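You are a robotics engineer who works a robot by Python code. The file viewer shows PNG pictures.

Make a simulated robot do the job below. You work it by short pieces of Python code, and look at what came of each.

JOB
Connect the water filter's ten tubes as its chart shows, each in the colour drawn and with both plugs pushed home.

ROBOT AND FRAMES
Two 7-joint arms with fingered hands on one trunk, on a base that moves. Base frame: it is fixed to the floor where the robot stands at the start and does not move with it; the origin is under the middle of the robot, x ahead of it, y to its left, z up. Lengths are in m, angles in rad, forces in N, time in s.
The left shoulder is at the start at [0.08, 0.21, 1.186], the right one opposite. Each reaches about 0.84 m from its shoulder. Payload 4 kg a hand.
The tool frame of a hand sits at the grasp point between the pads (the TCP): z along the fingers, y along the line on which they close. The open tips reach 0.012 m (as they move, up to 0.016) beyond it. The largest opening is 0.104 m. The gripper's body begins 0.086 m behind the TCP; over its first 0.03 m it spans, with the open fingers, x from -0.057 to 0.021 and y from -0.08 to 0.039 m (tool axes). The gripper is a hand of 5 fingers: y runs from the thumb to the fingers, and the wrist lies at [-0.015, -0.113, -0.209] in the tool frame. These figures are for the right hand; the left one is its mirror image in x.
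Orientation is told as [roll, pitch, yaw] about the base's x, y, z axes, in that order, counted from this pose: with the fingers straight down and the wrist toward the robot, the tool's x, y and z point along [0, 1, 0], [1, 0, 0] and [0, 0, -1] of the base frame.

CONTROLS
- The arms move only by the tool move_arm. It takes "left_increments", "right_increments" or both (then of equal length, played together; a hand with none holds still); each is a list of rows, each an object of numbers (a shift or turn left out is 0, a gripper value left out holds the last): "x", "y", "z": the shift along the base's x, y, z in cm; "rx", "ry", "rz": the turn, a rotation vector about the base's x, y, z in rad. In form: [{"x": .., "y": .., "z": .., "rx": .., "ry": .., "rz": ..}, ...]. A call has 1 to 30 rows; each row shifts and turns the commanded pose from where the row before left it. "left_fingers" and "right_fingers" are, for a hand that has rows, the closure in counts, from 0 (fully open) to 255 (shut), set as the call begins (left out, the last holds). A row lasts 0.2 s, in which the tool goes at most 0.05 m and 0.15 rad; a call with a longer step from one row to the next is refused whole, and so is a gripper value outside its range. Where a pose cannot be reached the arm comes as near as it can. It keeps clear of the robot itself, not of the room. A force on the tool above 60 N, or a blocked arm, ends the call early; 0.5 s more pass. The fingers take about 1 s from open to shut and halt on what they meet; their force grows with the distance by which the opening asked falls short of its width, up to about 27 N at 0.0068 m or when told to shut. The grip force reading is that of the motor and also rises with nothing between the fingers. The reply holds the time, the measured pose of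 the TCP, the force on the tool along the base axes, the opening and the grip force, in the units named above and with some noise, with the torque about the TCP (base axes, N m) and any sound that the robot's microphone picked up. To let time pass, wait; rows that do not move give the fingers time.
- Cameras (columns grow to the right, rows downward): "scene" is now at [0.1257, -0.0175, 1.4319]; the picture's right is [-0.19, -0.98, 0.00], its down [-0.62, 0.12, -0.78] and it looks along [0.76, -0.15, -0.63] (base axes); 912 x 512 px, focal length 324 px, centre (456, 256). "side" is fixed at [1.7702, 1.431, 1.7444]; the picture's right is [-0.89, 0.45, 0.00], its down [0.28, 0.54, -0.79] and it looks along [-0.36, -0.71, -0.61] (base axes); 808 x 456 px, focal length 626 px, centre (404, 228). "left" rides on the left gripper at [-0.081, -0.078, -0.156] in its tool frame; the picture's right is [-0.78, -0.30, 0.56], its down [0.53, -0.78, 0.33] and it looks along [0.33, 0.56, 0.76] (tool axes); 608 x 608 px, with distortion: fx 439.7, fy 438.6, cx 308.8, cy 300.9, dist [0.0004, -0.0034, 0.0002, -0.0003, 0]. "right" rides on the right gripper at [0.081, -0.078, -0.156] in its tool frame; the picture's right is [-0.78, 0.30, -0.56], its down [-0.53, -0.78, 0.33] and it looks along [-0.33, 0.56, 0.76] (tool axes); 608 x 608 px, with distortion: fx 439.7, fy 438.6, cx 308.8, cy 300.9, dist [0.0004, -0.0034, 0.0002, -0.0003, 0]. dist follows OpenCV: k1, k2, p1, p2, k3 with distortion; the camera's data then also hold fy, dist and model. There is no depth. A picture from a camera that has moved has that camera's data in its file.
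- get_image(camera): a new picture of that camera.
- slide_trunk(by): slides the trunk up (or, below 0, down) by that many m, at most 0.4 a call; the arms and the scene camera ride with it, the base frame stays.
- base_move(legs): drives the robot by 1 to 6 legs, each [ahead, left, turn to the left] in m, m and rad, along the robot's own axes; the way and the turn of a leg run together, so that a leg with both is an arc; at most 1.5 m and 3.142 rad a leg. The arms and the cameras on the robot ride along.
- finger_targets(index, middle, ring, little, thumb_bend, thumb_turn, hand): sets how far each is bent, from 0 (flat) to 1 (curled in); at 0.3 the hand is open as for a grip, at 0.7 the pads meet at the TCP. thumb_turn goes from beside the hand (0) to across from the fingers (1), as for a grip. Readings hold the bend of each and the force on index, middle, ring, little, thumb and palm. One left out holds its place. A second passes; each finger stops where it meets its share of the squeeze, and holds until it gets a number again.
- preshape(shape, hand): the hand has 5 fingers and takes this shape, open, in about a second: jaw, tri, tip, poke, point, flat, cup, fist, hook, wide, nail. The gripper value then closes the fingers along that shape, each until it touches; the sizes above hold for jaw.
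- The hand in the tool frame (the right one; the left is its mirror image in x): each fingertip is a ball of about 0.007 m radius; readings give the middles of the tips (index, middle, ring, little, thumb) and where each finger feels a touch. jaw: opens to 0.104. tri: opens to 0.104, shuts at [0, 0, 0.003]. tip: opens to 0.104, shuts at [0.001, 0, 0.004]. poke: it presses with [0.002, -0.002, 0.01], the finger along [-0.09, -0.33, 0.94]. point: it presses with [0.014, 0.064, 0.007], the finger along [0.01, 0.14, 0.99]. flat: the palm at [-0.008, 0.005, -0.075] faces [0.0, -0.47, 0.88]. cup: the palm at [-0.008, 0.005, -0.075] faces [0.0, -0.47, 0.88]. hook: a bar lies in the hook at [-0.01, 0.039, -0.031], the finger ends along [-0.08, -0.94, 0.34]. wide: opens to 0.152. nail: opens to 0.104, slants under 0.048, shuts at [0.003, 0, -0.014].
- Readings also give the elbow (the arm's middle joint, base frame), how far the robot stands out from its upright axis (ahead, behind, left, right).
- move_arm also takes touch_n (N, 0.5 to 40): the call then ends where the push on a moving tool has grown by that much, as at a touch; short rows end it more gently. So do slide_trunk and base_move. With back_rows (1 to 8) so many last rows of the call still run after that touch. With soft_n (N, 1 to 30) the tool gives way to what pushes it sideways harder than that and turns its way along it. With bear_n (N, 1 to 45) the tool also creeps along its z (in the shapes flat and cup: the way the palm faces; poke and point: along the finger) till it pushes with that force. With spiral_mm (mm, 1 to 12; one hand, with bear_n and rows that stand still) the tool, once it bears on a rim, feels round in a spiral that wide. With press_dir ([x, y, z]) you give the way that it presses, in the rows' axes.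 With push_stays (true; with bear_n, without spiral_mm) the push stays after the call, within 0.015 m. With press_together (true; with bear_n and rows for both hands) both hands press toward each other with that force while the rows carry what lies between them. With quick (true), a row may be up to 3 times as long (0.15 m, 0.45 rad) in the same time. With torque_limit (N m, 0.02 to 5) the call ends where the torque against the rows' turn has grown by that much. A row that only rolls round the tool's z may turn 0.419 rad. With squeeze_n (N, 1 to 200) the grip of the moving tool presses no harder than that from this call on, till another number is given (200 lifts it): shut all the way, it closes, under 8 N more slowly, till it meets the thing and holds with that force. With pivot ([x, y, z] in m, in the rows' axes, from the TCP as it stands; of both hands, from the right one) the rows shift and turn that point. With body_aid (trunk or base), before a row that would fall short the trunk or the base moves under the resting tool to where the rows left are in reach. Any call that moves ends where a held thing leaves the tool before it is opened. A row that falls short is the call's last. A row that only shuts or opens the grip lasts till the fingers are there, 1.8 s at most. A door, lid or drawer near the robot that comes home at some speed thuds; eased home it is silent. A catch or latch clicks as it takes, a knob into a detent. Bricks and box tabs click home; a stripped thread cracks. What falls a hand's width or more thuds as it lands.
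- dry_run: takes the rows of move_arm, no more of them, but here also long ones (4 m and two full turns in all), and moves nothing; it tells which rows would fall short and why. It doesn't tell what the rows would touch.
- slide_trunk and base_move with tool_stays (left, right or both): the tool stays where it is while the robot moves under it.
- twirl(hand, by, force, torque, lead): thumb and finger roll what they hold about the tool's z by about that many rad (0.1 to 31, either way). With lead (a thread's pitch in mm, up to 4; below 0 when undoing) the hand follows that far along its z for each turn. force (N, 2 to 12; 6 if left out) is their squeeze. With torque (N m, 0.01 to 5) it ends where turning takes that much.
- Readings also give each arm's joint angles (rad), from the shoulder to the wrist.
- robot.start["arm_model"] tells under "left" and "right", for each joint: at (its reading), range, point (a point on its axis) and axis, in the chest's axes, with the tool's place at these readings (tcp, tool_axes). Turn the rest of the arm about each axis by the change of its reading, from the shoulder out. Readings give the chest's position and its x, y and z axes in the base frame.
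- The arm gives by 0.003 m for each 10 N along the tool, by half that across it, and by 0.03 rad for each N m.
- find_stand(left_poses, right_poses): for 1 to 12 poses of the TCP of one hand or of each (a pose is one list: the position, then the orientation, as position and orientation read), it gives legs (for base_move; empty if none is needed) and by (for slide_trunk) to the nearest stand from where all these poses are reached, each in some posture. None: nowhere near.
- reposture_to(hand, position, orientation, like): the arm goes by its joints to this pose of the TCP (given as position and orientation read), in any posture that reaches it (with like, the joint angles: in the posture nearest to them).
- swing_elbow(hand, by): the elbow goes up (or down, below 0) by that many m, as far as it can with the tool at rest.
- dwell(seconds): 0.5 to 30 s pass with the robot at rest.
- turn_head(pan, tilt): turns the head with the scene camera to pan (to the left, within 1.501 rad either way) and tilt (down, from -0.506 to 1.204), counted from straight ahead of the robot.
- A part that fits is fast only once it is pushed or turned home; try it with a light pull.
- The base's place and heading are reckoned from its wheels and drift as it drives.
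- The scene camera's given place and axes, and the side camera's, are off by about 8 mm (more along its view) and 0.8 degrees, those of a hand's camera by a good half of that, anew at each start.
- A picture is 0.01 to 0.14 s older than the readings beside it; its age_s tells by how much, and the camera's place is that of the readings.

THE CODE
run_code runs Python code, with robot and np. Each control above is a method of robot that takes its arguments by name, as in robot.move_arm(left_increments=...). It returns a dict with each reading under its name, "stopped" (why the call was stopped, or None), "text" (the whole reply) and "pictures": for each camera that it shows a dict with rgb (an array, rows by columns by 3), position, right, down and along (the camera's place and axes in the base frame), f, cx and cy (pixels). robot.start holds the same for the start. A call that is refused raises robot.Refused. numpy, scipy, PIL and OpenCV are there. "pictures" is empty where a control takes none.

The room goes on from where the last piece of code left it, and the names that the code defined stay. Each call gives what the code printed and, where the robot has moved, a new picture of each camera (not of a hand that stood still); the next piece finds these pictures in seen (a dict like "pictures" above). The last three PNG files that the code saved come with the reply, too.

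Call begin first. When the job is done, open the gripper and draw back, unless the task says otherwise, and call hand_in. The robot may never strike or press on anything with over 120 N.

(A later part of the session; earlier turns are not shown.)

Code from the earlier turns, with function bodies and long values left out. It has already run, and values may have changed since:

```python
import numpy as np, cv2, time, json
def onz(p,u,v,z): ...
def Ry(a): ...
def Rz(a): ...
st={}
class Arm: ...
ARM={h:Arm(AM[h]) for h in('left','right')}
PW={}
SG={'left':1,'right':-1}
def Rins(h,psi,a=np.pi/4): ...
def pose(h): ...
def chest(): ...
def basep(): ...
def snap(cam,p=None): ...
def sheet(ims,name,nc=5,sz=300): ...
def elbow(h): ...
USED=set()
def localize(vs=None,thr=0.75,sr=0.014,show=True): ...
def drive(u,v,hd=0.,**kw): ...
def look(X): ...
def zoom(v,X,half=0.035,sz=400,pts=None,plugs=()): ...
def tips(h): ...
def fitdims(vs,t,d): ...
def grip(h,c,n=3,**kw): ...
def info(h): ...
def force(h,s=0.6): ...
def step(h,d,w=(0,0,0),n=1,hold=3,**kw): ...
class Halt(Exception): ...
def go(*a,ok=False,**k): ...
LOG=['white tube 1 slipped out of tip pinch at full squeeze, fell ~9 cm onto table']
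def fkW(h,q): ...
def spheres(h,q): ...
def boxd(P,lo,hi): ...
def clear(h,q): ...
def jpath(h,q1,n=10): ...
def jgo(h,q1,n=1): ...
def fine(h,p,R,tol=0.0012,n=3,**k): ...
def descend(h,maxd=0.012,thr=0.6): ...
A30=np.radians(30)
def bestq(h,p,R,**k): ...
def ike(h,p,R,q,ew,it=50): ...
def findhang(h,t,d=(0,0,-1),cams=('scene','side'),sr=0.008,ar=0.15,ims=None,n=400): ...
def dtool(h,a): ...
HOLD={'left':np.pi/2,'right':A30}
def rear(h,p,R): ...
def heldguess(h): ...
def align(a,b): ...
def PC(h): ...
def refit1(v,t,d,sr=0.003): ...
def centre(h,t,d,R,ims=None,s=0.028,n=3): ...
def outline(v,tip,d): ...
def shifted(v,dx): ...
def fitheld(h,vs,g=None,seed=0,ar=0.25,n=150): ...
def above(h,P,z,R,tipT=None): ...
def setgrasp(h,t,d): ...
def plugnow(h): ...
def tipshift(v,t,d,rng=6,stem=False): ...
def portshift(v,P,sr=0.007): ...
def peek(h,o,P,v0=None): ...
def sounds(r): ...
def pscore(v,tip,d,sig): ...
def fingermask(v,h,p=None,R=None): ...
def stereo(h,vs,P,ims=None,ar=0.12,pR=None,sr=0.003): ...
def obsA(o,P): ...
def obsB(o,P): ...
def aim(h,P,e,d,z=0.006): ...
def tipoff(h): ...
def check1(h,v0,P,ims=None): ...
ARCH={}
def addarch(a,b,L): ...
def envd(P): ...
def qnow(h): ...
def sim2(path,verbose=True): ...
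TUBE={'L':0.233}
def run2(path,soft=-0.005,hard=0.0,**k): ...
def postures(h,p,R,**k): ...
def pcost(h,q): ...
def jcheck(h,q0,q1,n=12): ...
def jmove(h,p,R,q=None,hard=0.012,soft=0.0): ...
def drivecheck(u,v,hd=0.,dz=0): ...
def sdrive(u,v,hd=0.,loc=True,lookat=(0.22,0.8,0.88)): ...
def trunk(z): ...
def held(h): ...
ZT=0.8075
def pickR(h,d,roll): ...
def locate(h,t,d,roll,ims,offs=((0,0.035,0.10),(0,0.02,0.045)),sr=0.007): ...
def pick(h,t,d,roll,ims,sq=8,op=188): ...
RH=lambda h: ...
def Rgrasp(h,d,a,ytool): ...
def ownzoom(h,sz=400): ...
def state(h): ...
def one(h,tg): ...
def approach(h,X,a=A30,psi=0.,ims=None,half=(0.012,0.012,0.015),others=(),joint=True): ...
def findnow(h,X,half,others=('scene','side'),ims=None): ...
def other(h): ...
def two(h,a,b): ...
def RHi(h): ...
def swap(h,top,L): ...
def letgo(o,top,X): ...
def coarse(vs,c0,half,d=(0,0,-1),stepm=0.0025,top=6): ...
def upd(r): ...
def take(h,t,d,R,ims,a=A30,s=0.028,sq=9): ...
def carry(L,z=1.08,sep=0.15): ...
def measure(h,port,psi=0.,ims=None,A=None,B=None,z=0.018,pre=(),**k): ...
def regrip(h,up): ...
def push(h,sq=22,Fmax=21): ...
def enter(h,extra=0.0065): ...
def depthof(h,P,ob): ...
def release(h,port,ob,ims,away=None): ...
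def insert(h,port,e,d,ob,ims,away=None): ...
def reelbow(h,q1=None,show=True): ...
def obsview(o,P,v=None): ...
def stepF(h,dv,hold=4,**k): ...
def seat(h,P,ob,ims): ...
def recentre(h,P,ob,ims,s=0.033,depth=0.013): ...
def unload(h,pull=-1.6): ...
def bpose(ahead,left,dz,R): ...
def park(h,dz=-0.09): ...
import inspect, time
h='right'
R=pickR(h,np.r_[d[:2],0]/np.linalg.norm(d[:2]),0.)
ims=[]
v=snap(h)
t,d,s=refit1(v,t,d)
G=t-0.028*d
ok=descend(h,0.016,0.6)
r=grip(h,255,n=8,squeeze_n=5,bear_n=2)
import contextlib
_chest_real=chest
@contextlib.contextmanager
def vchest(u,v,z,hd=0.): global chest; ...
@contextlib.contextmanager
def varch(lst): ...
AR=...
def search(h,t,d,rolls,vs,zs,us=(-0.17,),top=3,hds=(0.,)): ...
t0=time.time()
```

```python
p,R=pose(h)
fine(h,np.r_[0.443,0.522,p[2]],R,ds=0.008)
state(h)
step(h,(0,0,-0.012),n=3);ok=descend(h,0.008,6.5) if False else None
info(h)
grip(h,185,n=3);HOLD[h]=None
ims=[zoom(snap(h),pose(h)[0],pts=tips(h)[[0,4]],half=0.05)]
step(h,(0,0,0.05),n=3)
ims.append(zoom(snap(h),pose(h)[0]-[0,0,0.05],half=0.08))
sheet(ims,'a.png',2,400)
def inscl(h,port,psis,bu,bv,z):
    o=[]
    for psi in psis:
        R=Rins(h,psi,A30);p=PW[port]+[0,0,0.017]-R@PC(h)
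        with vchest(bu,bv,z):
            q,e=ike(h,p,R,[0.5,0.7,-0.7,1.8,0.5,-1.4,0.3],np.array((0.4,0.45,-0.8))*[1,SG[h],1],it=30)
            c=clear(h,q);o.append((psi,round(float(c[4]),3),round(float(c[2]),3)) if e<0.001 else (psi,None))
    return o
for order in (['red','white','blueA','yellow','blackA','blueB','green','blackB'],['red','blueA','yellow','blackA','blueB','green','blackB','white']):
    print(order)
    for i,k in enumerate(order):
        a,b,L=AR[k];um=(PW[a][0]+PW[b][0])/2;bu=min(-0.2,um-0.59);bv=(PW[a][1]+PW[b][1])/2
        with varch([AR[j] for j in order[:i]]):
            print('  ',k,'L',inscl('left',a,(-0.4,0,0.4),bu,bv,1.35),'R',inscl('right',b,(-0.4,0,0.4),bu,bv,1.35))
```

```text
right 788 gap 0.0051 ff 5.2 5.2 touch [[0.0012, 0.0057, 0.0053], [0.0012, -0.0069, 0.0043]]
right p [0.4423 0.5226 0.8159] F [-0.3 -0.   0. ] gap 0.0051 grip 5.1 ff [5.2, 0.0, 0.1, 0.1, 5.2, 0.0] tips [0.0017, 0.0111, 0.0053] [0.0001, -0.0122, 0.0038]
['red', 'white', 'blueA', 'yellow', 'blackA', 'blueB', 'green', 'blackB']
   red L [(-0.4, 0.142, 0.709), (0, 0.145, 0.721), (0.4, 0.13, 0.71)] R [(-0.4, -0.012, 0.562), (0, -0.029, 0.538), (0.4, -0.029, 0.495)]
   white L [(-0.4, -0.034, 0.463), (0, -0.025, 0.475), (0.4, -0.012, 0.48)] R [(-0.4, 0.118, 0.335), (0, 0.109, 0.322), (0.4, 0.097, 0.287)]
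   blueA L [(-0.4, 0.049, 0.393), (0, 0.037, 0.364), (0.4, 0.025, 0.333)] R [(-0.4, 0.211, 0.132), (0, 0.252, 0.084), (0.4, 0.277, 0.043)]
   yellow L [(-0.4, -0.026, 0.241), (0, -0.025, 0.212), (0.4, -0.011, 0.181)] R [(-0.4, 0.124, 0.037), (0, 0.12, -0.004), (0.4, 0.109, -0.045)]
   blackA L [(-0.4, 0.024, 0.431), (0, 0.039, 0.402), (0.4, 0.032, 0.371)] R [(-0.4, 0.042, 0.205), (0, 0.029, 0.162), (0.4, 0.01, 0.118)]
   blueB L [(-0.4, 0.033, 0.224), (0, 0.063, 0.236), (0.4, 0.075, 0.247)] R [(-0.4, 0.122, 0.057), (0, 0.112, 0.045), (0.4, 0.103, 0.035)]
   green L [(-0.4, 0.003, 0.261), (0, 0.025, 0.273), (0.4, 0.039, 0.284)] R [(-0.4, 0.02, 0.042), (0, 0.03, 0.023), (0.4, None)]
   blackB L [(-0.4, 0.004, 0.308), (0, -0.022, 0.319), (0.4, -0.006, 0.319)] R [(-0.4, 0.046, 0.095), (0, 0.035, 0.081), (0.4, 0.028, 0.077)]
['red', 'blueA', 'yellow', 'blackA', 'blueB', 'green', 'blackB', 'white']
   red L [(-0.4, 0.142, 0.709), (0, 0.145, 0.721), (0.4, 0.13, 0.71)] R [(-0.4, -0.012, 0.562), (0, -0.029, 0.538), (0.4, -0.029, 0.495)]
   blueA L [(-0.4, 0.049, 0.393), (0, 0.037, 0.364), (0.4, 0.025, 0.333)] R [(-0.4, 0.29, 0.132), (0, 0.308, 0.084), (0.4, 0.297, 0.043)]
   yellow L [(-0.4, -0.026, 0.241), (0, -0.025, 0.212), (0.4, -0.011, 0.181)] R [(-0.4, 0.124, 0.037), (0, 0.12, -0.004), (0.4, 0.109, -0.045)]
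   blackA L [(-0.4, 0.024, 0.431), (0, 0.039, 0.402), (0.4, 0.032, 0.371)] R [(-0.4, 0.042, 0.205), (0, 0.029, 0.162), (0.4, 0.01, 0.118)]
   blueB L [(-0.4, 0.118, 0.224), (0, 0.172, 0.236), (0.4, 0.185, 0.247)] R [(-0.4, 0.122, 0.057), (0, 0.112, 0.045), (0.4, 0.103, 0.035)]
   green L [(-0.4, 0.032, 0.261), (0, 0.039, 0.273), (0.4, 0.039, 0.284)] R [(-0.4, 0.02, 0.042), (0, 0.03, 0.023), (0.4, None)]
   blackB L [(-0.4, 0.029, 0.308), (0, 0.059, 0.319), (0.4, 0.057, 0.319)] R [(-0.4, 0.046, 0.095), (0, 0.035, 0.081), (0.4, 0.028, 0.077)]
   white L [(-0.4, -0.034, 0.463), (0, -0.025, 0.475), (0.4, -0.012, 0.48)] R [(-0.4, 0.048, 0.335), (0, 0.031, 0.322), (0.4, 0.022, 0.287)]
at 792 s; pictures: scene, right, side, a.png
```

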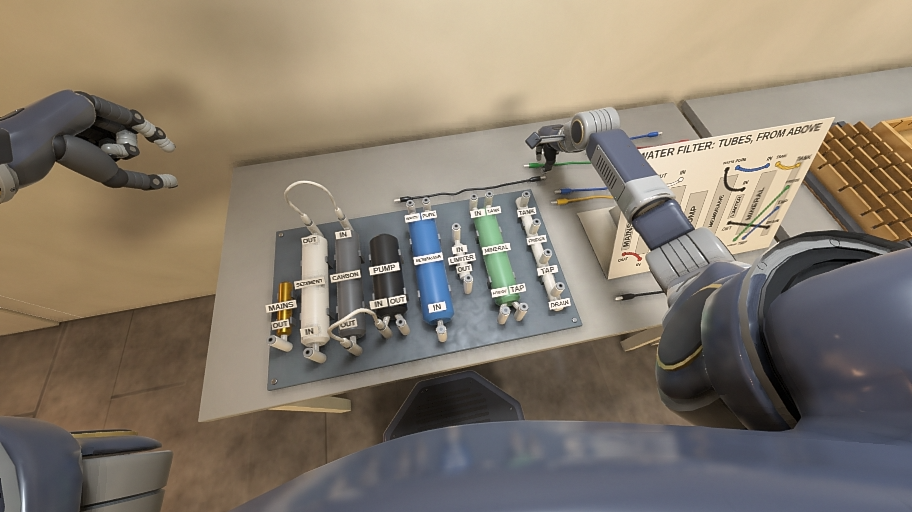

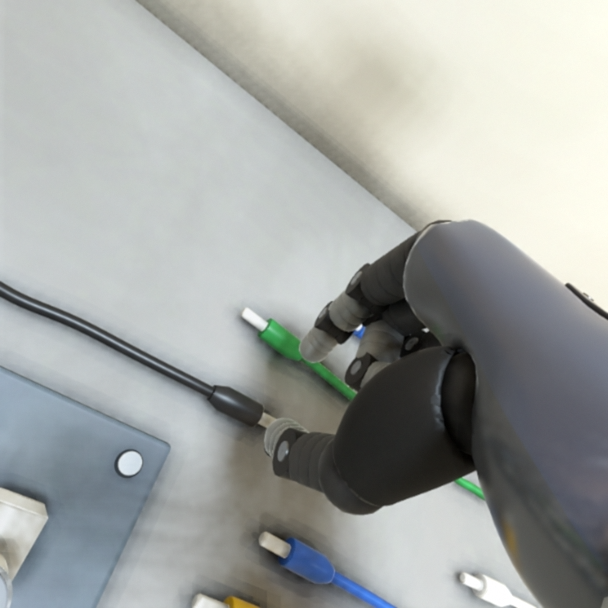

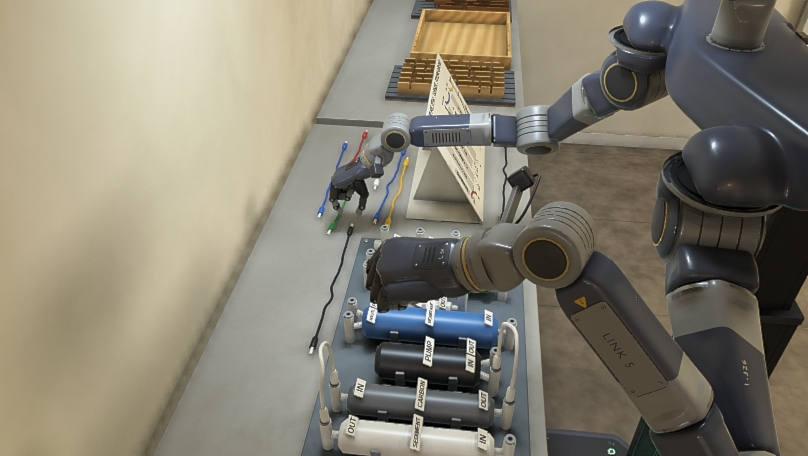

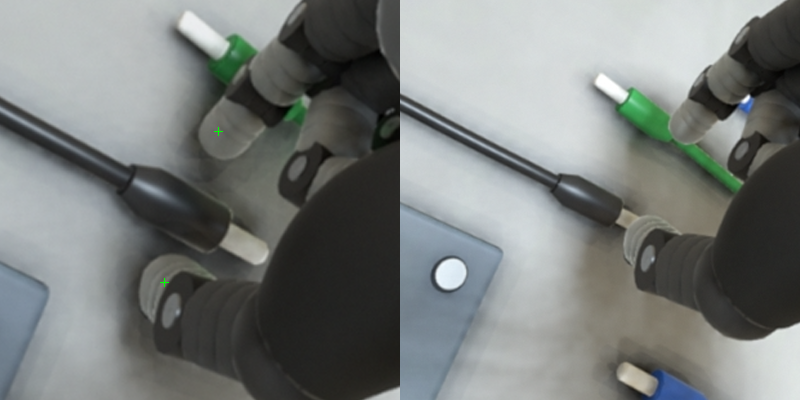

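```python
p,R=pose(h)
run2([one(h,(p+[0,0.05,0.10],R))]);park('right')
print('red');o=search('left',(0.501,0.36),(0.05,1,0),(0.3,0.45,0.6,0.75),(0.35,0.45,0.55),(1.2,1.3,1.4),top=4,us=(-0.19,))
print('white');o=search('left',(0.411,0.345),(0.0,1,0),(0.45,0.6,0.75,0.9),(0.35,0.45,0.55),(1.2,1.3,1.4),top=4,us=(-0.19,))
print(st['stands out'])
```

```text
red
left roll 0.75 base (-0.19, 0.45, 1.2, 0.0) [-0.001  0.051  0.052  0.118  0.287] [-0.16  1.13 -1.55  0.27  2.27 -0.35 -0.02]
left roll 0.75 base (-0.19, 0.35, 1.2, 0.0) [-0.001  0.054  0.046  0.118  0.303] [ 0.16  1.14 -1.73  0.53  2.43 -0.36 -0.14]
left roll 0.75 base (-0.19, 0.45, 1.2, 0.0) [-0.001  0.047  0.045  0.118  0.293] [-0.22  1.03 -0.67  0.27  1.36 -0.46  0.05]
left roll 0.75 base (-0.19, 0.35, 1.2, 0.0) [-0.001  0.044  0.034  0.118  0.32 ] [ 0.06  0.91 -0.71  0.53  1.33 -0.6   0.02]
white
left roll 0.9 base (-0.19, 0.45, 1.2, 0.0) [-0.011  0.023  0.027  0.208  0.204] [ 0.15  1.05 -1.77  0.91  0.38 -0.1   2.02]
left roll 0.9 base (-0.19, 0.55, 1.2, 0.0) [-0.011  0.022  0.027  0.208  0.199] [-0.23  1.05 -1.62  0.61  0.43 -0.12  2.04]
left roll 0.9 base (-0.19, 0.55, 1.2, 0.0) [-0.011  0.011  0.027  0.208  0.199] [-0.32  0.84 -0.84  0.61  0.73 -0.26  1.  ]
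left roll 0.9 base (-0.19, 0.35, 1.2, 0.0) [-0.011  0.032  0.027  0.208  0.242] [ 0.41  1.16 -2.03  1.06  1.25  0.06  1.27]
[0.481, 0.27, 0.554, 0.554]
at 796 s; pictures: scene, right, side
```

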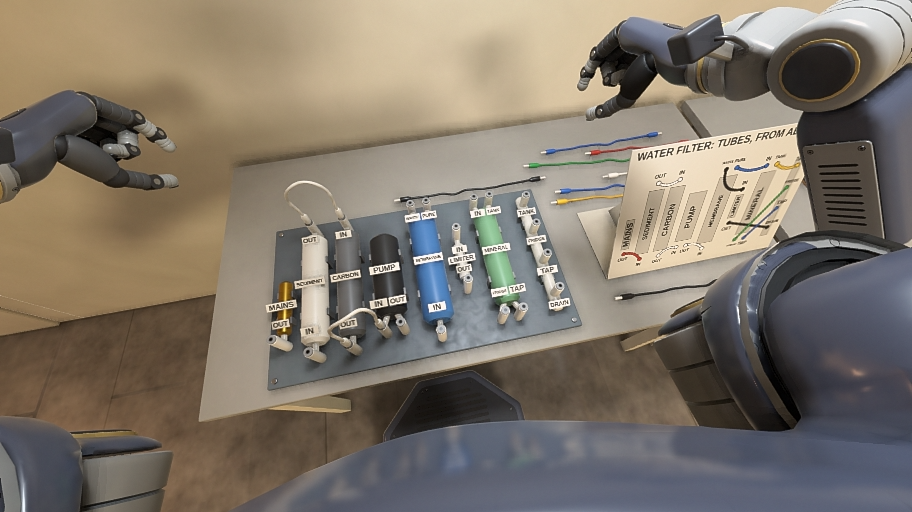

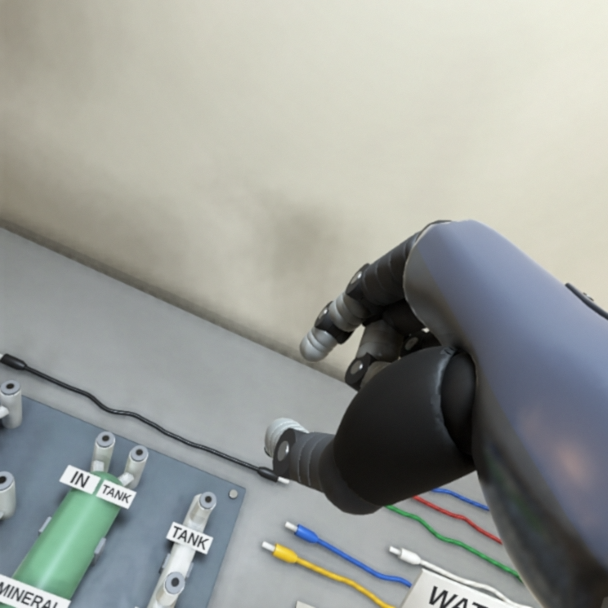

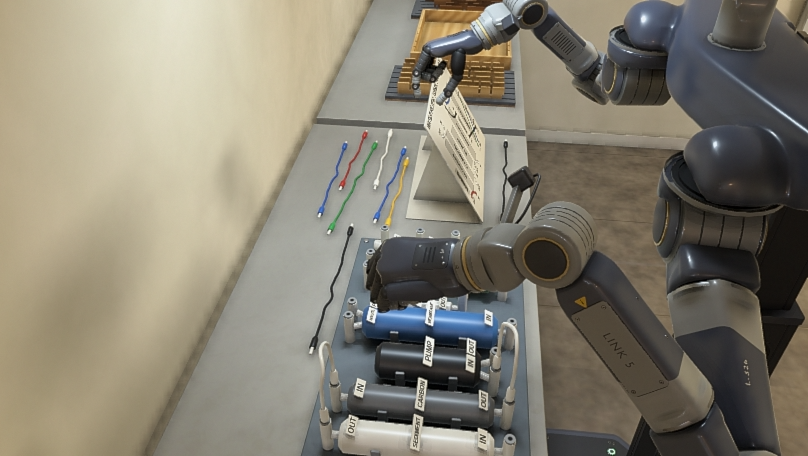

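```python
def search(h,t,d,rolls,vs,zs,us=(-0.19,),top=3,hds=(0.,),yaws=(0.,),show=True):
    out=[];d=np.array(d,float);d/=np.linalg.norm(d);G=np.array([t[0],t[1],0.8085])-0.028*d
    for roll in rolls:
      for yw in yaws:
        R=Rz(yw)@pickR(h,d,roll);p=G-R@PC(h)
        for u in us:
          for hd in hds:
            for v in vs:
                for z in zs:
                    with vchest(u,v,z,hd):
                        q,e=ike(h,p,R,[0.5,0.7,-0.7,1.8,0.5,-1.4,0.3],np.array((0.5,0.55,-0.55))*[1,SG[h],1],it=30)
                        if e<0.001 and q[3]>0.55:
                            c=clear(h,q);out.append((min(c[1]+0.01,c[2]-0.01,c[3],c[4]+0.015),roll,u,v,z,hd,c.round(3),q.round(2),yw))
    out.sort(key=lambda x:-x[0])
    if show:
        for o in out[:top]: print(h,'roll',o[1],'yaw',o[8],'base',o[2:6],o[6],o[7])
        if not out: print(h,'none')
    return out
for nm,tt,dd in(('red',(0.501,0.36),(0.05,1,0)),('white',(0.411,0.345),(0,1,0))):
    print(nm)
    for roll in(0.4,0.55):
        for yw in(0,-0.2,-0.4):
            search('left',tt,dd,(roll,),(0.4,0.5,0.6),(1.1,1.2,1.3),top=1,us=(-0.16,),hds=(0,-0.4),yaws=(yw,))
```

```text
red
left roll 0.4 yaw 0 base (-0.16, 0.5, 1.2, -0.4) [0.017 0.073 0.048 0.118 0.248] [ 0.43  0.97 -1.35  1.03  0.53 -0.79  1.26]
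left roll 0.4 yaw -0.2 base (-0.16, 0.5, 1.2, -0.4) [0.017 0.071 0.068 0.112 0.246] [ 0.45  0.98 -1.32  0.97  0.78 -0.7   0.85]
left roll 0.4 yaw -0.4 base (-0.16, 0.5, 1.2, -0.4) [0.017 0.072 0.084 0.103 0.251] [ 0.43  1.   -1.26  0.86  1.1  -0.68  0.39]
left roll 0.55 yaw 0 base (-0.16, 0.6, 1.2, -0.4) [0.01  0.062 0.065 0.118 0.204] [ 0.13  1.01 -1.24  0.72  0.56 -0.59  1.36]
left roll 0.55 yaw -0.2 base (-0.16, 0.6, 1.2, -0.4) [0.01  0.063 0.089 0.11  0.205] [ 0.14  1.03 -1.21  0.63  0.97 -0.51  0.81]
left roll 0.55 yaw -0.4 base (-0.16, 0.5, 1.2, -0.4) [0.01  0.059 0.104 0.1   0.244] [ 0.47  0.99 -1.28  0.8   1.4  -0.62  0.19]
white
left roll 0.4 yaw 0 base (-0.16, 0.5, 1.1, -0.4) [ 0.017 -0.018 -0.007  0.208  0.225] [ 0.47  0.98 -1.3   1.52  0.41 -1.26  1.47]
left roll 0.4 yaw -0.2 base (-0.16, 0.6, 1.1, -0.4) [ 0.017 -0.001  0.012  0.203  0.169] [ 0.17  1.06 -1.17  1.19  0.51 -1.09  1.29]
left roll 0.4 yaw -0.4 base (-0.16, 0.6, 1.2, -0.4) [0.017 0.069 0.029 0.194 0.195] [ 0.18  0.98 -1.3   0.96  0.67 -0.72  1.02]
left roll 0.55 yaw 0 base (-0.16, 0.6, 1.1, -0.4) [ 0.01  -0.011  0.002  0.207  0.164] [ 0.21  1.02 -1.24  1.27  0.36 -1.08  1.64]
left roll 0.55 yaw -0.2 base (-0.16, 0.5, 1.2, -0.4) [0.01  0.054 0.025 0.201 0.202] [ 0.64  0.92 -1.6   1.33  0.52 -0.66  1.38]
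left roll 0.55 yaw -0.4 base (-0.16, 0.5, 1.2, -0.4) [0.01  0.054 0.05  0.191 0.202] [ 0.65  0.93 -1.54  1.25  0.9  -0.58  0.86]
at 796 s; pictures: none, as the robot has not moved
```

```python
def pick2(h,t,d,R,ims,sq=5,op=192):
    G=t-0.028*d;grip(h,op)
    fine(h,np.r_[G[:2],G[2]+0.02]-R@PC(h),R,ds=0.01)
    v=snap(h);t,d,s=refit1(v,t,d);G=t-0.028*d;G[2]=0.806
    fine(h,np.r_[G[:2],G[2]+0.009]-R@PC(h),R,ds=0.005,tol=0.001)
    if not descend(h,0.016): raise Halt('no table touch')
    e=(pose(h)[0]+pose(h)[1]@PC(h)-G)*1000
    print('touch at',e.round(1),st[h+'_finger forces'],st.get(h+'_touch'))
    ims.append(zoom(snap(h),G,plugs=[(t,d)],pts=tips(h)[[0,4]]))
    if e[2]>7: raise Halt('touch too high')
    r=grip(h,255,n=8,squeeze_n=sq,bear_n=2,press_dir=[0,0,-1]);state(h)
    step(h,(0,0,0.015),n=3);info(h);state(h)
    ims.append(zoom(snap(h),pose(h)[0],pts=tips(h)[[0,4]]))
    if not held(h) or st[h+'_finger_gap']<0.003: raise Halt('not held')
    HOLD[h]=np.pi/2
park('right',0.0);park('left',0.0)
sdrive(-0.20,0.52,-0.4,lookat=(0.25,0.7,0.88));trunk(1.22);localize();print(basep(),chest()[0])
h='left';dr=np.array([0.05,1,0]);dr/=np.linalg.norm(dr);R=pickR(h,dr,0.4)
jmove(h,np.array([0.47,0.50,1.0]),R);print(qnow(h).round(2),clear(h,qnow(h)).round(3))
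G=np.array([0.501,0.36,ZT])-0.028*dr
sim2([one(h,(G+[0,0.035,0.10],R)),one(h,(G+[0,0.02,0.045],R)),one(h,(G-R@PC(h),R))])
```

```text
posture differs right [ 1.637  1.758 -1.011  2.023  1.775 -1.011  0.607] [ 1.12  1.26 -0.52  2.02  1.3  -1.71  0.59]
posture differs left [ 1.625  1.772 -1.009  2.021  1.768 -1.011  0.627] [ 1.11  1.26 -0.52  2.02  1.29 -1.71  0.59]
loc 12 [ 0.0035  0.0022 -0.0013] med px 0.09 out 0
base [-0.2694  0.5309 -0.3931] chest z 1.298
loc 12 [-0.  0.  0.] med px 0.1 out 0
[-0.2694  0.5309 -0.3931] [-0.271   0.5309  1.223 ]
[ 0.75  1.36 -1.37  1.12  1.12 -0.93  0.87] [0.206 0.149 0.129 0.153 0.168]
ik 0.0000 arms 0.420 tab/filt/chart/wall/tubes [0.113 0.146 0.028 0.12  0.184] span 0.000
ik 0.0001 arms 0.407 tab/filt/chart/wall/tubes [0.058 0.131 0.008 0.12  0.287] span 0.000
ik 0.0146 arms 0.399 tab/filt/chart/wall/tubes [ 0.021  0.114 -0.009  0.122  0.317] span 0.000
at 809 s; pictures: scene, right, left, side
```

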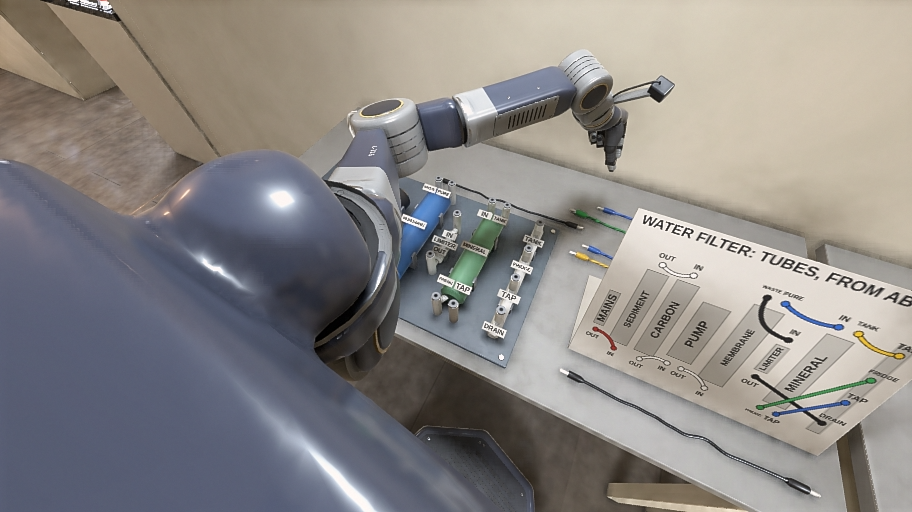

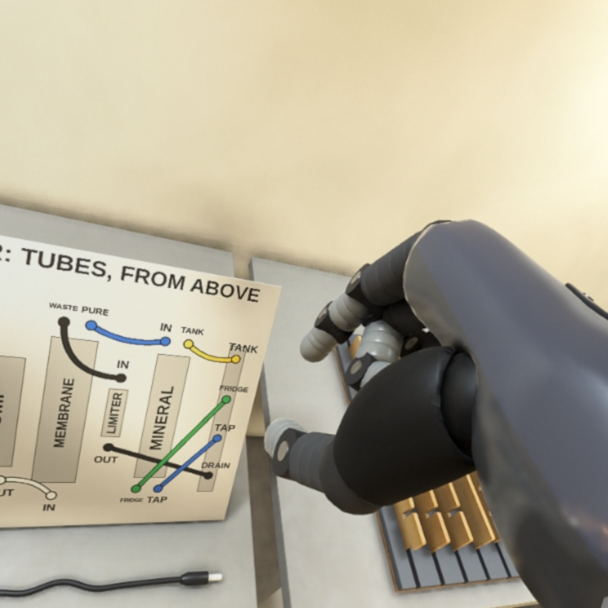

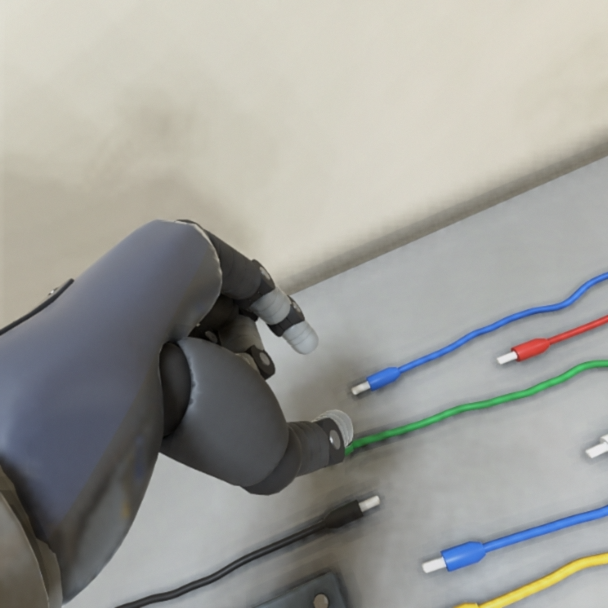

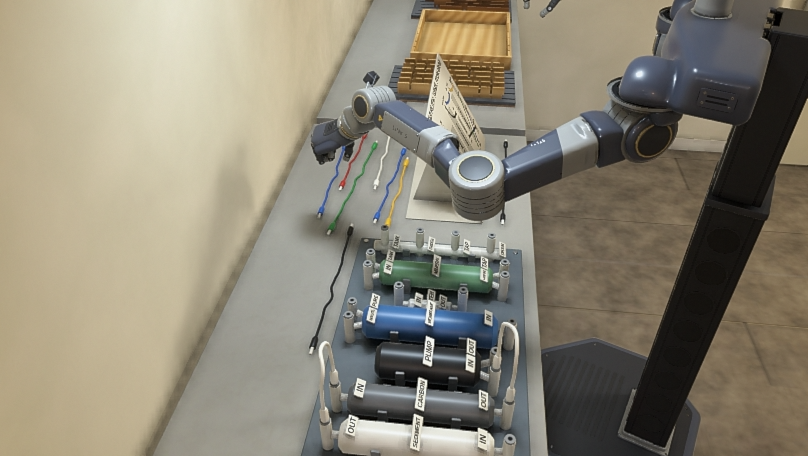

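```python
r=drive(-0.165,0.53,-0.4,tool_stays='left');look((0.25,0.7,0.88));localize();print(basep(),chest()[0],qnow(h).round(2),elbow(h))
sim2([one(h,(G+[0,0.035,0.10],R)),one(h,(G+[0,0.02,0.045],R)),one(h,(G-R@PC(h),R))])
q=bestq(h,*pose(h));print(q.round(2))
```

```text
loc 10 [-0.0007  0.0006  0.0011] med px 0.11 out 0
[-0.1698  0.531  -0.3983] [-0.1667  0.5294  1.2184] [ 0.97  1.33 -1.45  1.62  0.95 -1.05  1.19] [0.2186 0.8663 1.1457]
ik 0.0000 arms 0.370 tab/filt/chart/wall/tubes [0.113 0.113 0.046 0.12  0.168] span 0.000
ik 0.0000 arms 0.375 tab/filt/chart/wall/tubes [0.058 0.084 0.037 0.12  0.229] span 0.000
ik 0.0000 arms 0.388 tab/filt/chart/wall/tubes [0.016 0.068 0.039 0.118 0.24 ] span 0.000
[ 0.85  1.01 -1.08  1.61  0.72 -1.3   0.94]
at 812 s; pictures: scene, right, side
```

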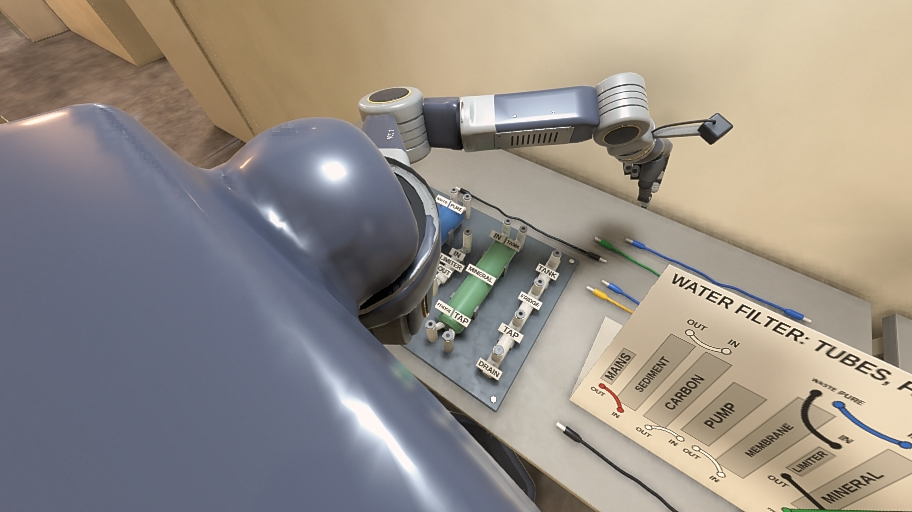

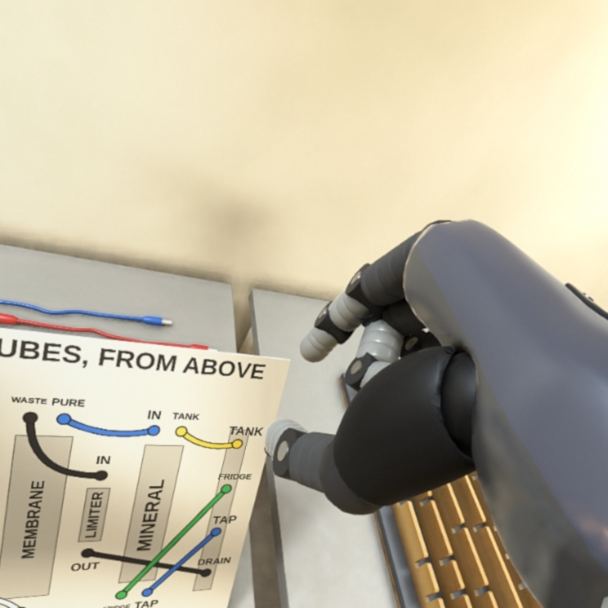

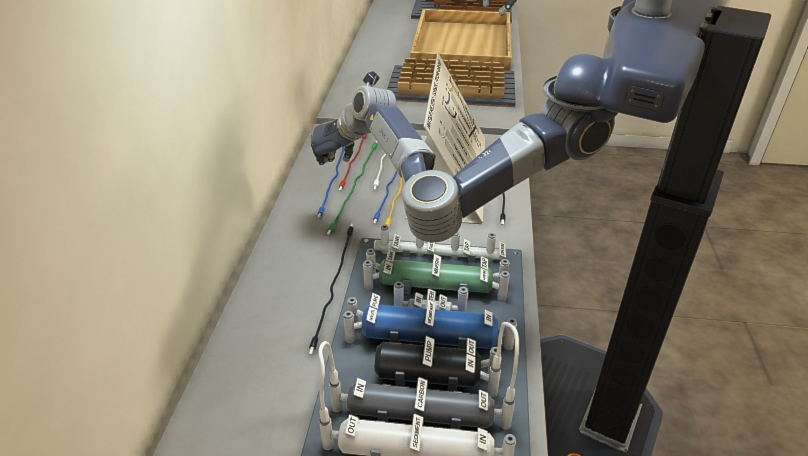

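```python
ims=[]
t,d=locate(h,(0.501,0.36),dr,0.4,ims)
print(clear(h,qnow(h)).round(3),qnow(h).round(2))
sheet(ims,'a.png',2,400)
```

```text
off left 0.0047 0.001 [0.5018 0.3561 0.8525]
lying plug [0.5034 0.3566 0.8064] [0.0483 0.9983 0.033 ] 0.42
[0.059 0.117 0.042 0.121 0.241] [ 0.44  1.12 -1.52  1.04  0.66 -0.77  1.37]
at 817 s; pictures: scene, left, side, a.png
```

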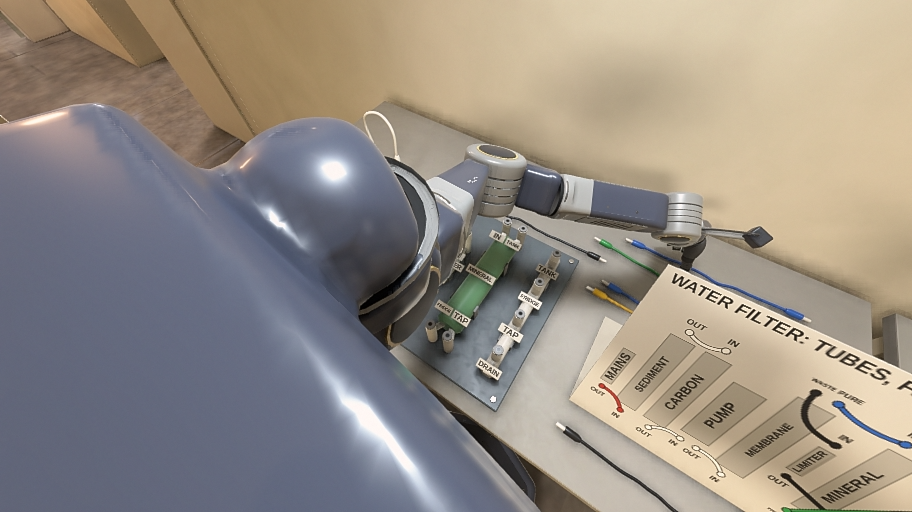

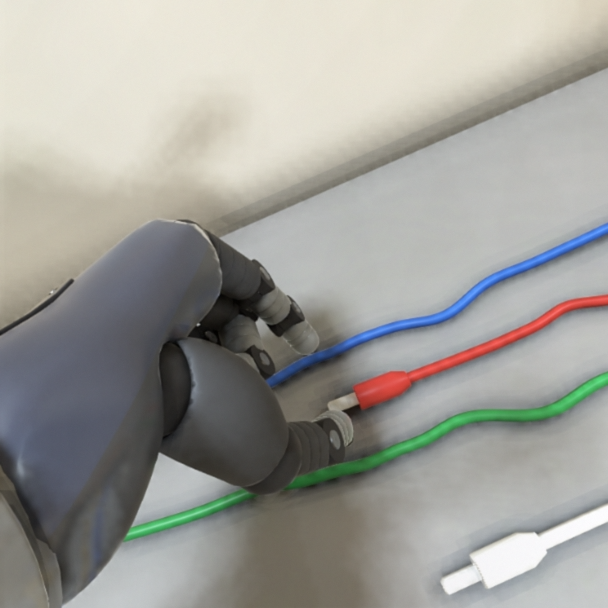

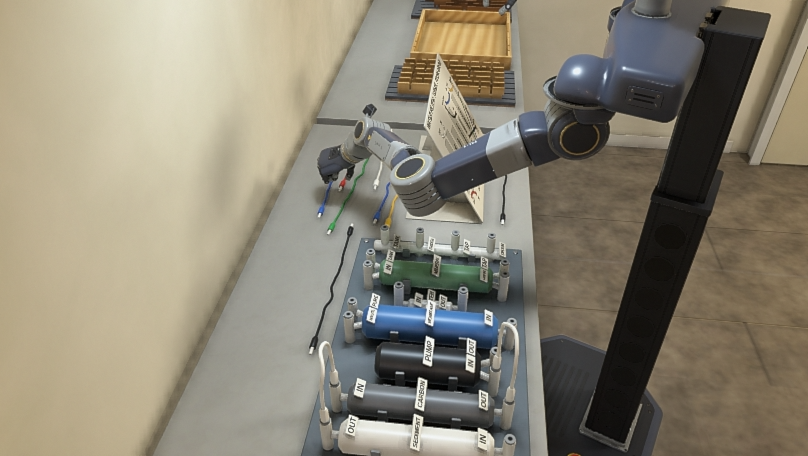

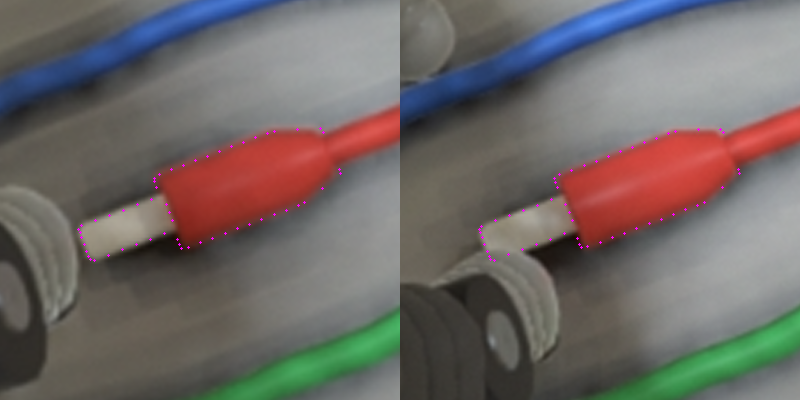

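```python
v=snap(h)
for px in((380,456),(420,438),(350,467)): print('green',onz(v,*px,0.805))
for px in((330,353),(380,330)): print('blue',onz(v,*px,0.805))
print(t-0.028*d)
ims=[];R=pickR(h,np.r_[d[:2],0]/np.linalg.norm(d[:2]),0.4)
try: pick2(h,t,d,R,ims,op=200)
finally: sheet(ims,'a.png',2,400)
```

```text
green [0.4704 0.3419 0.805 ]
green [0.4704 0.32   0.805 ]
green [0.4715 0.3578 0.805 ]
blue [0.5335 0.3433 0.805 ]
blue [0.5339 0.3115 0.805 ]
[0.5021 0.3286 0.8055]
touch at [ 0.6 -0.3  4. ] [0.1, 0.1, 0.0, 0.1, 0.8, 0.0] [None, None, None, None, [0.0059, -0.0211, 0.0113]]
left 829 gap 0.0098 ff 3.7 6.0 touch [[-0.0003, 0.0051, 0.0045], [0.0019, -0.0098, 0.0077]]
left p [0.5037 0.3274 0.8268] F [-0.4 -0.5 -0.1] gap 0.0089 grip 3.2 ff [2.6, 0.0, 0.0, 0.0, 2.6, 0.0] tips [-0.0008, 0.0101, 0.0043] [-0.0008, -0.0131, 0.0023]
left 831 gap 0.0089 ff 2.6 2.6 touch [[-0.0008, 0.0052, 0.0055], [0.0006, -0.0068, 0.0036]]
at 831 s; pictures: scene, left, side, a.png
```

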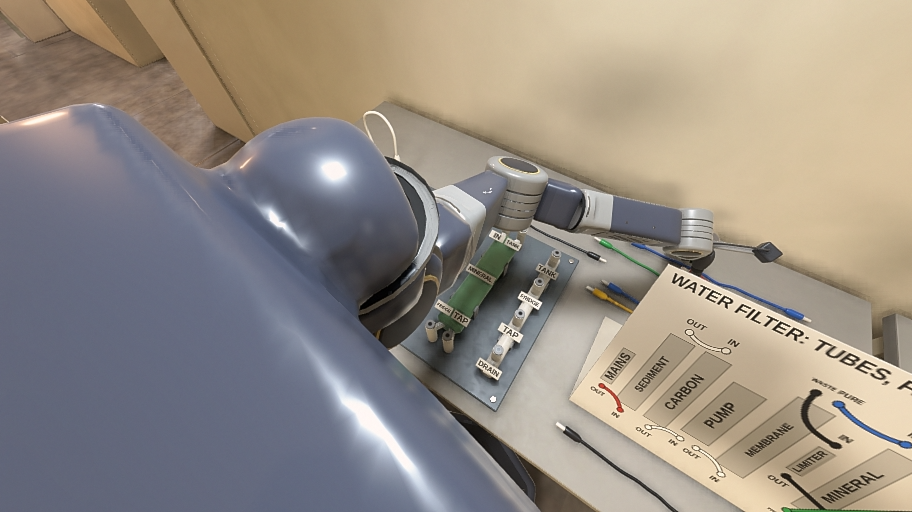

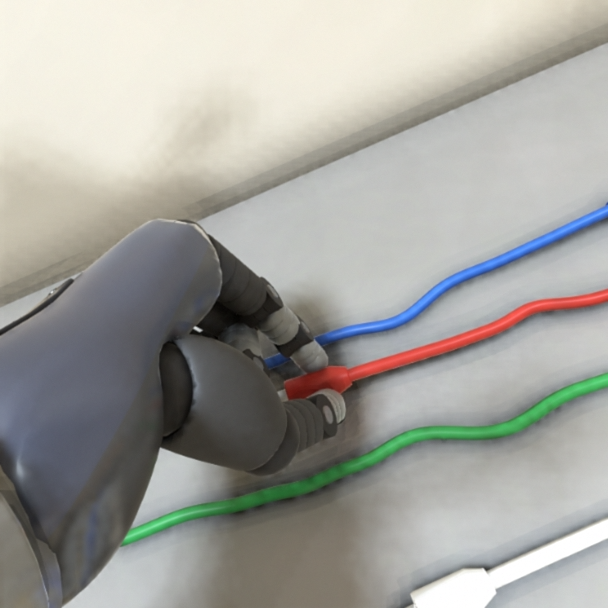

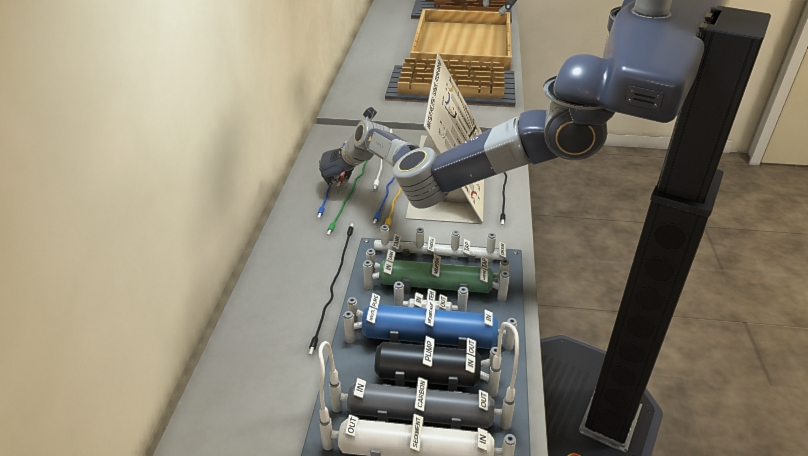

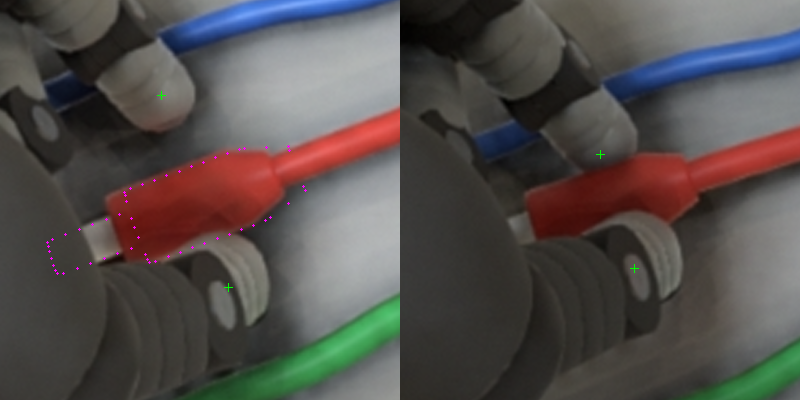

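```python
def offs(h):
    tc=st.get(h+'_touch');ft=np.array(st[h+'_fingertips'])
    if not tc or tc[0] is None or tc[4] is None: return None
    a=np.array(tc[0])-ft[0];b=np.array(tc[4])-ft[4];return ((a+b)/2*1000).round(1)
ims=[ownzoom(h) if False else zoom(snap(h),pose(h)[0],pts=tips(h)[[0,4]])]
grip(h,255,n=4,squeeze_n=6.5);state(h);print(offs(h))
for i in range(3):
    upd(robot.dwell(seconds=3));state(h);print(offs(h))
ims.append(zoom(snap(h),pose(h)[0],pts=tips(h)[[0,4]]));sheet(ims,'a.png',2,400)
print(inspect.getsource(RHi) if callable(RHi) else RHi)
```

```text
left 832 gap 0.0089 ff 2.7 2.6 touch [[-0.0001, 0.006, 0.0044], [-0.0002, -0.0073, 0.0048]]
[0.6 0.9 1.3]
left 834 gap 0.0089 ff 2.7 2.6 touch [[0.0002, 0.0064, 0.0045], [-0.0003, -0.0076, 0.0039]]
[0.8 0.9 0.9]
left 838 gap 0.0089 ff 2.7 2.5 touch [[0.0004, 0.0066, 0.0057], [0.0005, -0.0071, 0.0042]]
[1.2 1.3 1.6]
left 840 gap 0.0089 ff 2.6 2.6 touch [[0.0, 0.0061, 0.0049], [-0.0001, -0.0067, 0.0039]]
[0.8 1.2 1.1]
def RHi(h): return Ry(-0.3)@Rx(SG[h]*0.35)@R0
at 841 s; pictures: scene, side, a.png
```

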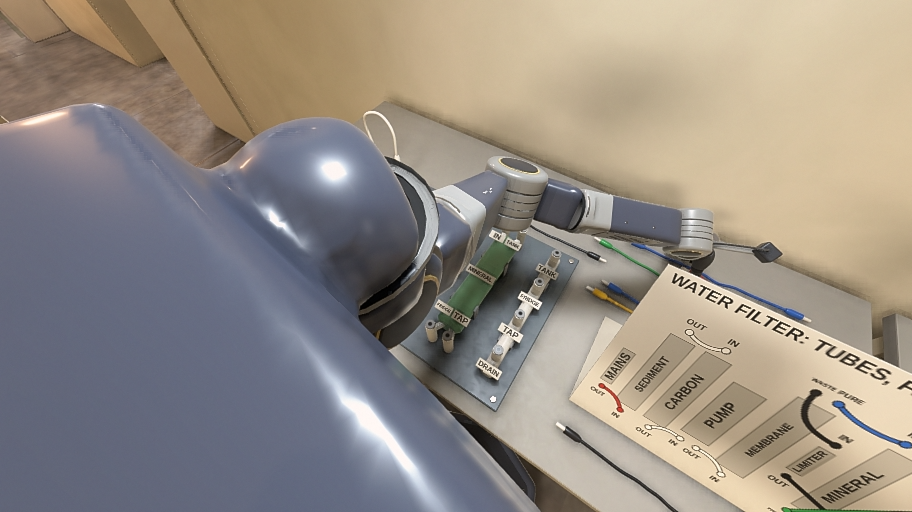

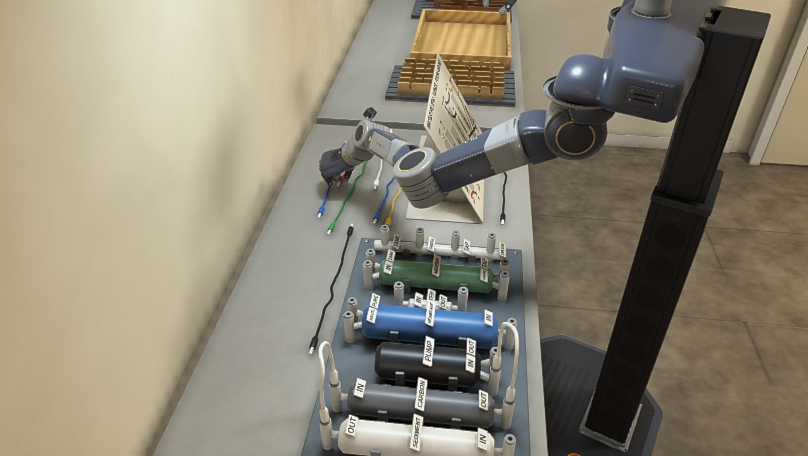

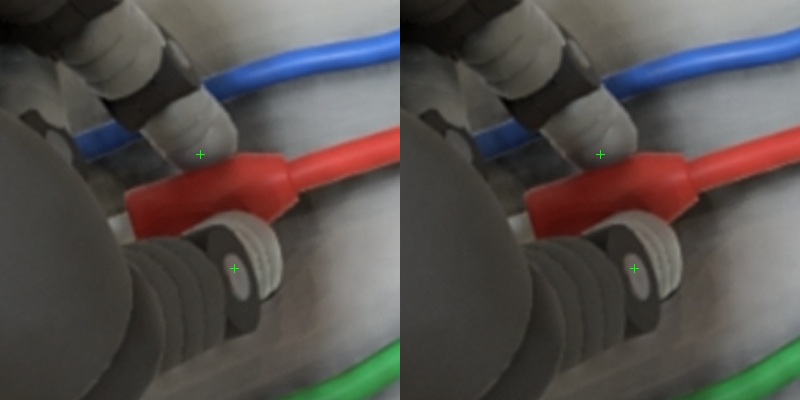

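```python
def drive(u,v,hd=0.,**kw):
    b=basep();th=hd-b[2];d=Rz(-b[2]-th/2)@np.array([u-b[0],v-b[1],0])/np.sinc(th/2/np.pi)
    r=upd(robot.base_move(legs=[[float(d[0]),float(d[1]),float(th)]],**kw))
    if r['stopped']: print('BASE STOPPED',r['stopped'])
    return r
TUBE['L']=0.233
R=pose(h)[1];Rh=Ry(-0.15)@Rins(h,0,0.6)
run2([one(h,((0.505,0.39,0.90),R)),one(h,((0.505,0.47,1.0),R))],ds=0.02);state(h);print(offs(h))
run2([one(h,((0.50,0.53,1.10),Rh)),one(h,((0.48,0.58,1.17),Rh))],ds=0.02,hold=3);state(h);print(offs(h),qnow(h).round(2))
```

```text
left 844 gap 0.0088 ff 2.7 2.7 touch [[-0.0001, 0.0064, 0.0048], [-0.0004, -0.0067, 0.0041]]
[0.6 1.4 1.2]
!! 846.0 heard: thud
STOPPED stopped in row 7 (left hand): the held thing left the tool; the commanded pose is now the measured one
off left 0.0251 0.052 [0.5038 0.5154 1.08  ]
Traceback (most recent call last):
  File "code106", line 9, in <module>
    run2([one(h,((0.50,0.53,1.10),Rh)),one(h,((0.48,0.58,1.17),Rh))],ds=0.02,hold=3);state(h);print(offs(h),qnow(h).round(2))
    ~~~~^^^^^^^^^^^^^^^^^^^^^^^^^^^^^^^^^^^^^^^^^^^^^^^^^^^^^^^^^^^^^^^^^^^^^^^^^^^^
  File "code58", line 36, in run2
    go(left=tl,right=tr,**k)
    ~~^^^^^^^^^^^^^^^^^^^^^^
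  File "code25", line 6, in go
    if r['stopped'] and not ok and 'touch_n' not in k: raise Halt(r['stopped'])
                                                       ^^^^^^^^^^^^^^^^^^^^^^^^
Halt: stopped in row 7 (left hand): the held thing left the tool; the commanded pose is now the measured one
at 846 s; pictures: scene, left, side
```

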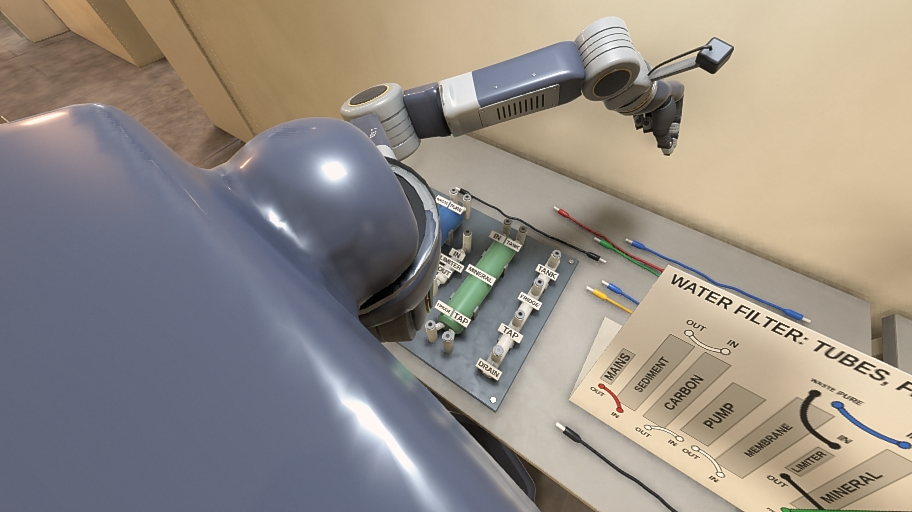

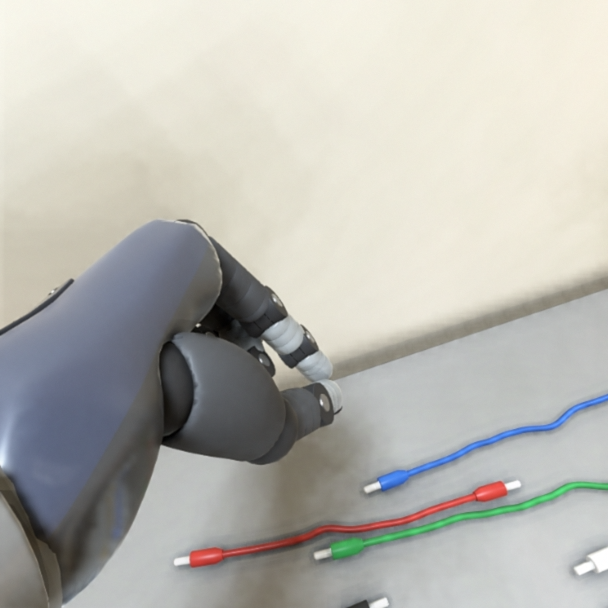

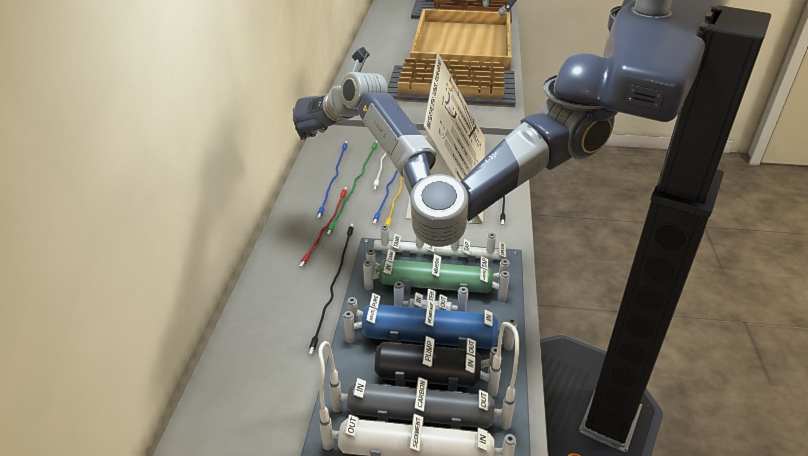

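```python
LOG.append('846 s: red tube slipped out of a weak (2.6 N) tip pinch while lifted, fell ~25 cm back onto the table');HOLD[h]=None
v=snap(h);a=onz(v,175,561,0.806);b=onz(v,222,555,0.806);print(a,b,onz(v,521,484,0.806),onz(v,314,556,0.806),onz(v,364,489,0.806))
grip(h,190);park('left',0.0)
sdrive(-0.17,0.56,0,lookat=(0.25,0.75,0.88));trunk(1.30);localize()
d=(a-b)/np.linalg.norm(a-b);R=pickR(h,d,0.)
jmove(h,a-0.028*d+[0,0.03,0.13],R);print(qnow(h).round(2),clear(h,qnow(h)).round(3))
ims=[];t,d=locate(h,a,d,0.,ims);sheet(ims,'a.png',2,400)
```

```text
[0.5313 0.6668 0.806 ] [0.522  0.6244 0.806 ] [0.4878 0.3401 0.806 ] [0.4941 0.5448 0.806 ] [0.5329 0.4808 0.806 ]
posture differs left [ 1.648  1.761 -0.981  2.026  1.785 -1.028  0.618] [ 1.14  1.26 -0.51  2.03  1.32 -1.72  0.6 ]
loc 15 [-0.0001  0.      0.0004] med px 0.14 out 0
base [-0.1713  0.5578  0.0033] chest z 1.213
loc 13 [-0.0001  0.      0.0002] med px 0.09 out 0
[ 0.32  1.3  -1.68  0.85  1.12 -0.71  0.51] [0.146 0.116 0.183 0.097 0.189]
lying plug [0.5308 0.666  0.8044] [0.1818 0.9832 0.0175] 0.42
at 861 s; pictures: scene, right, left, side, a.png
```

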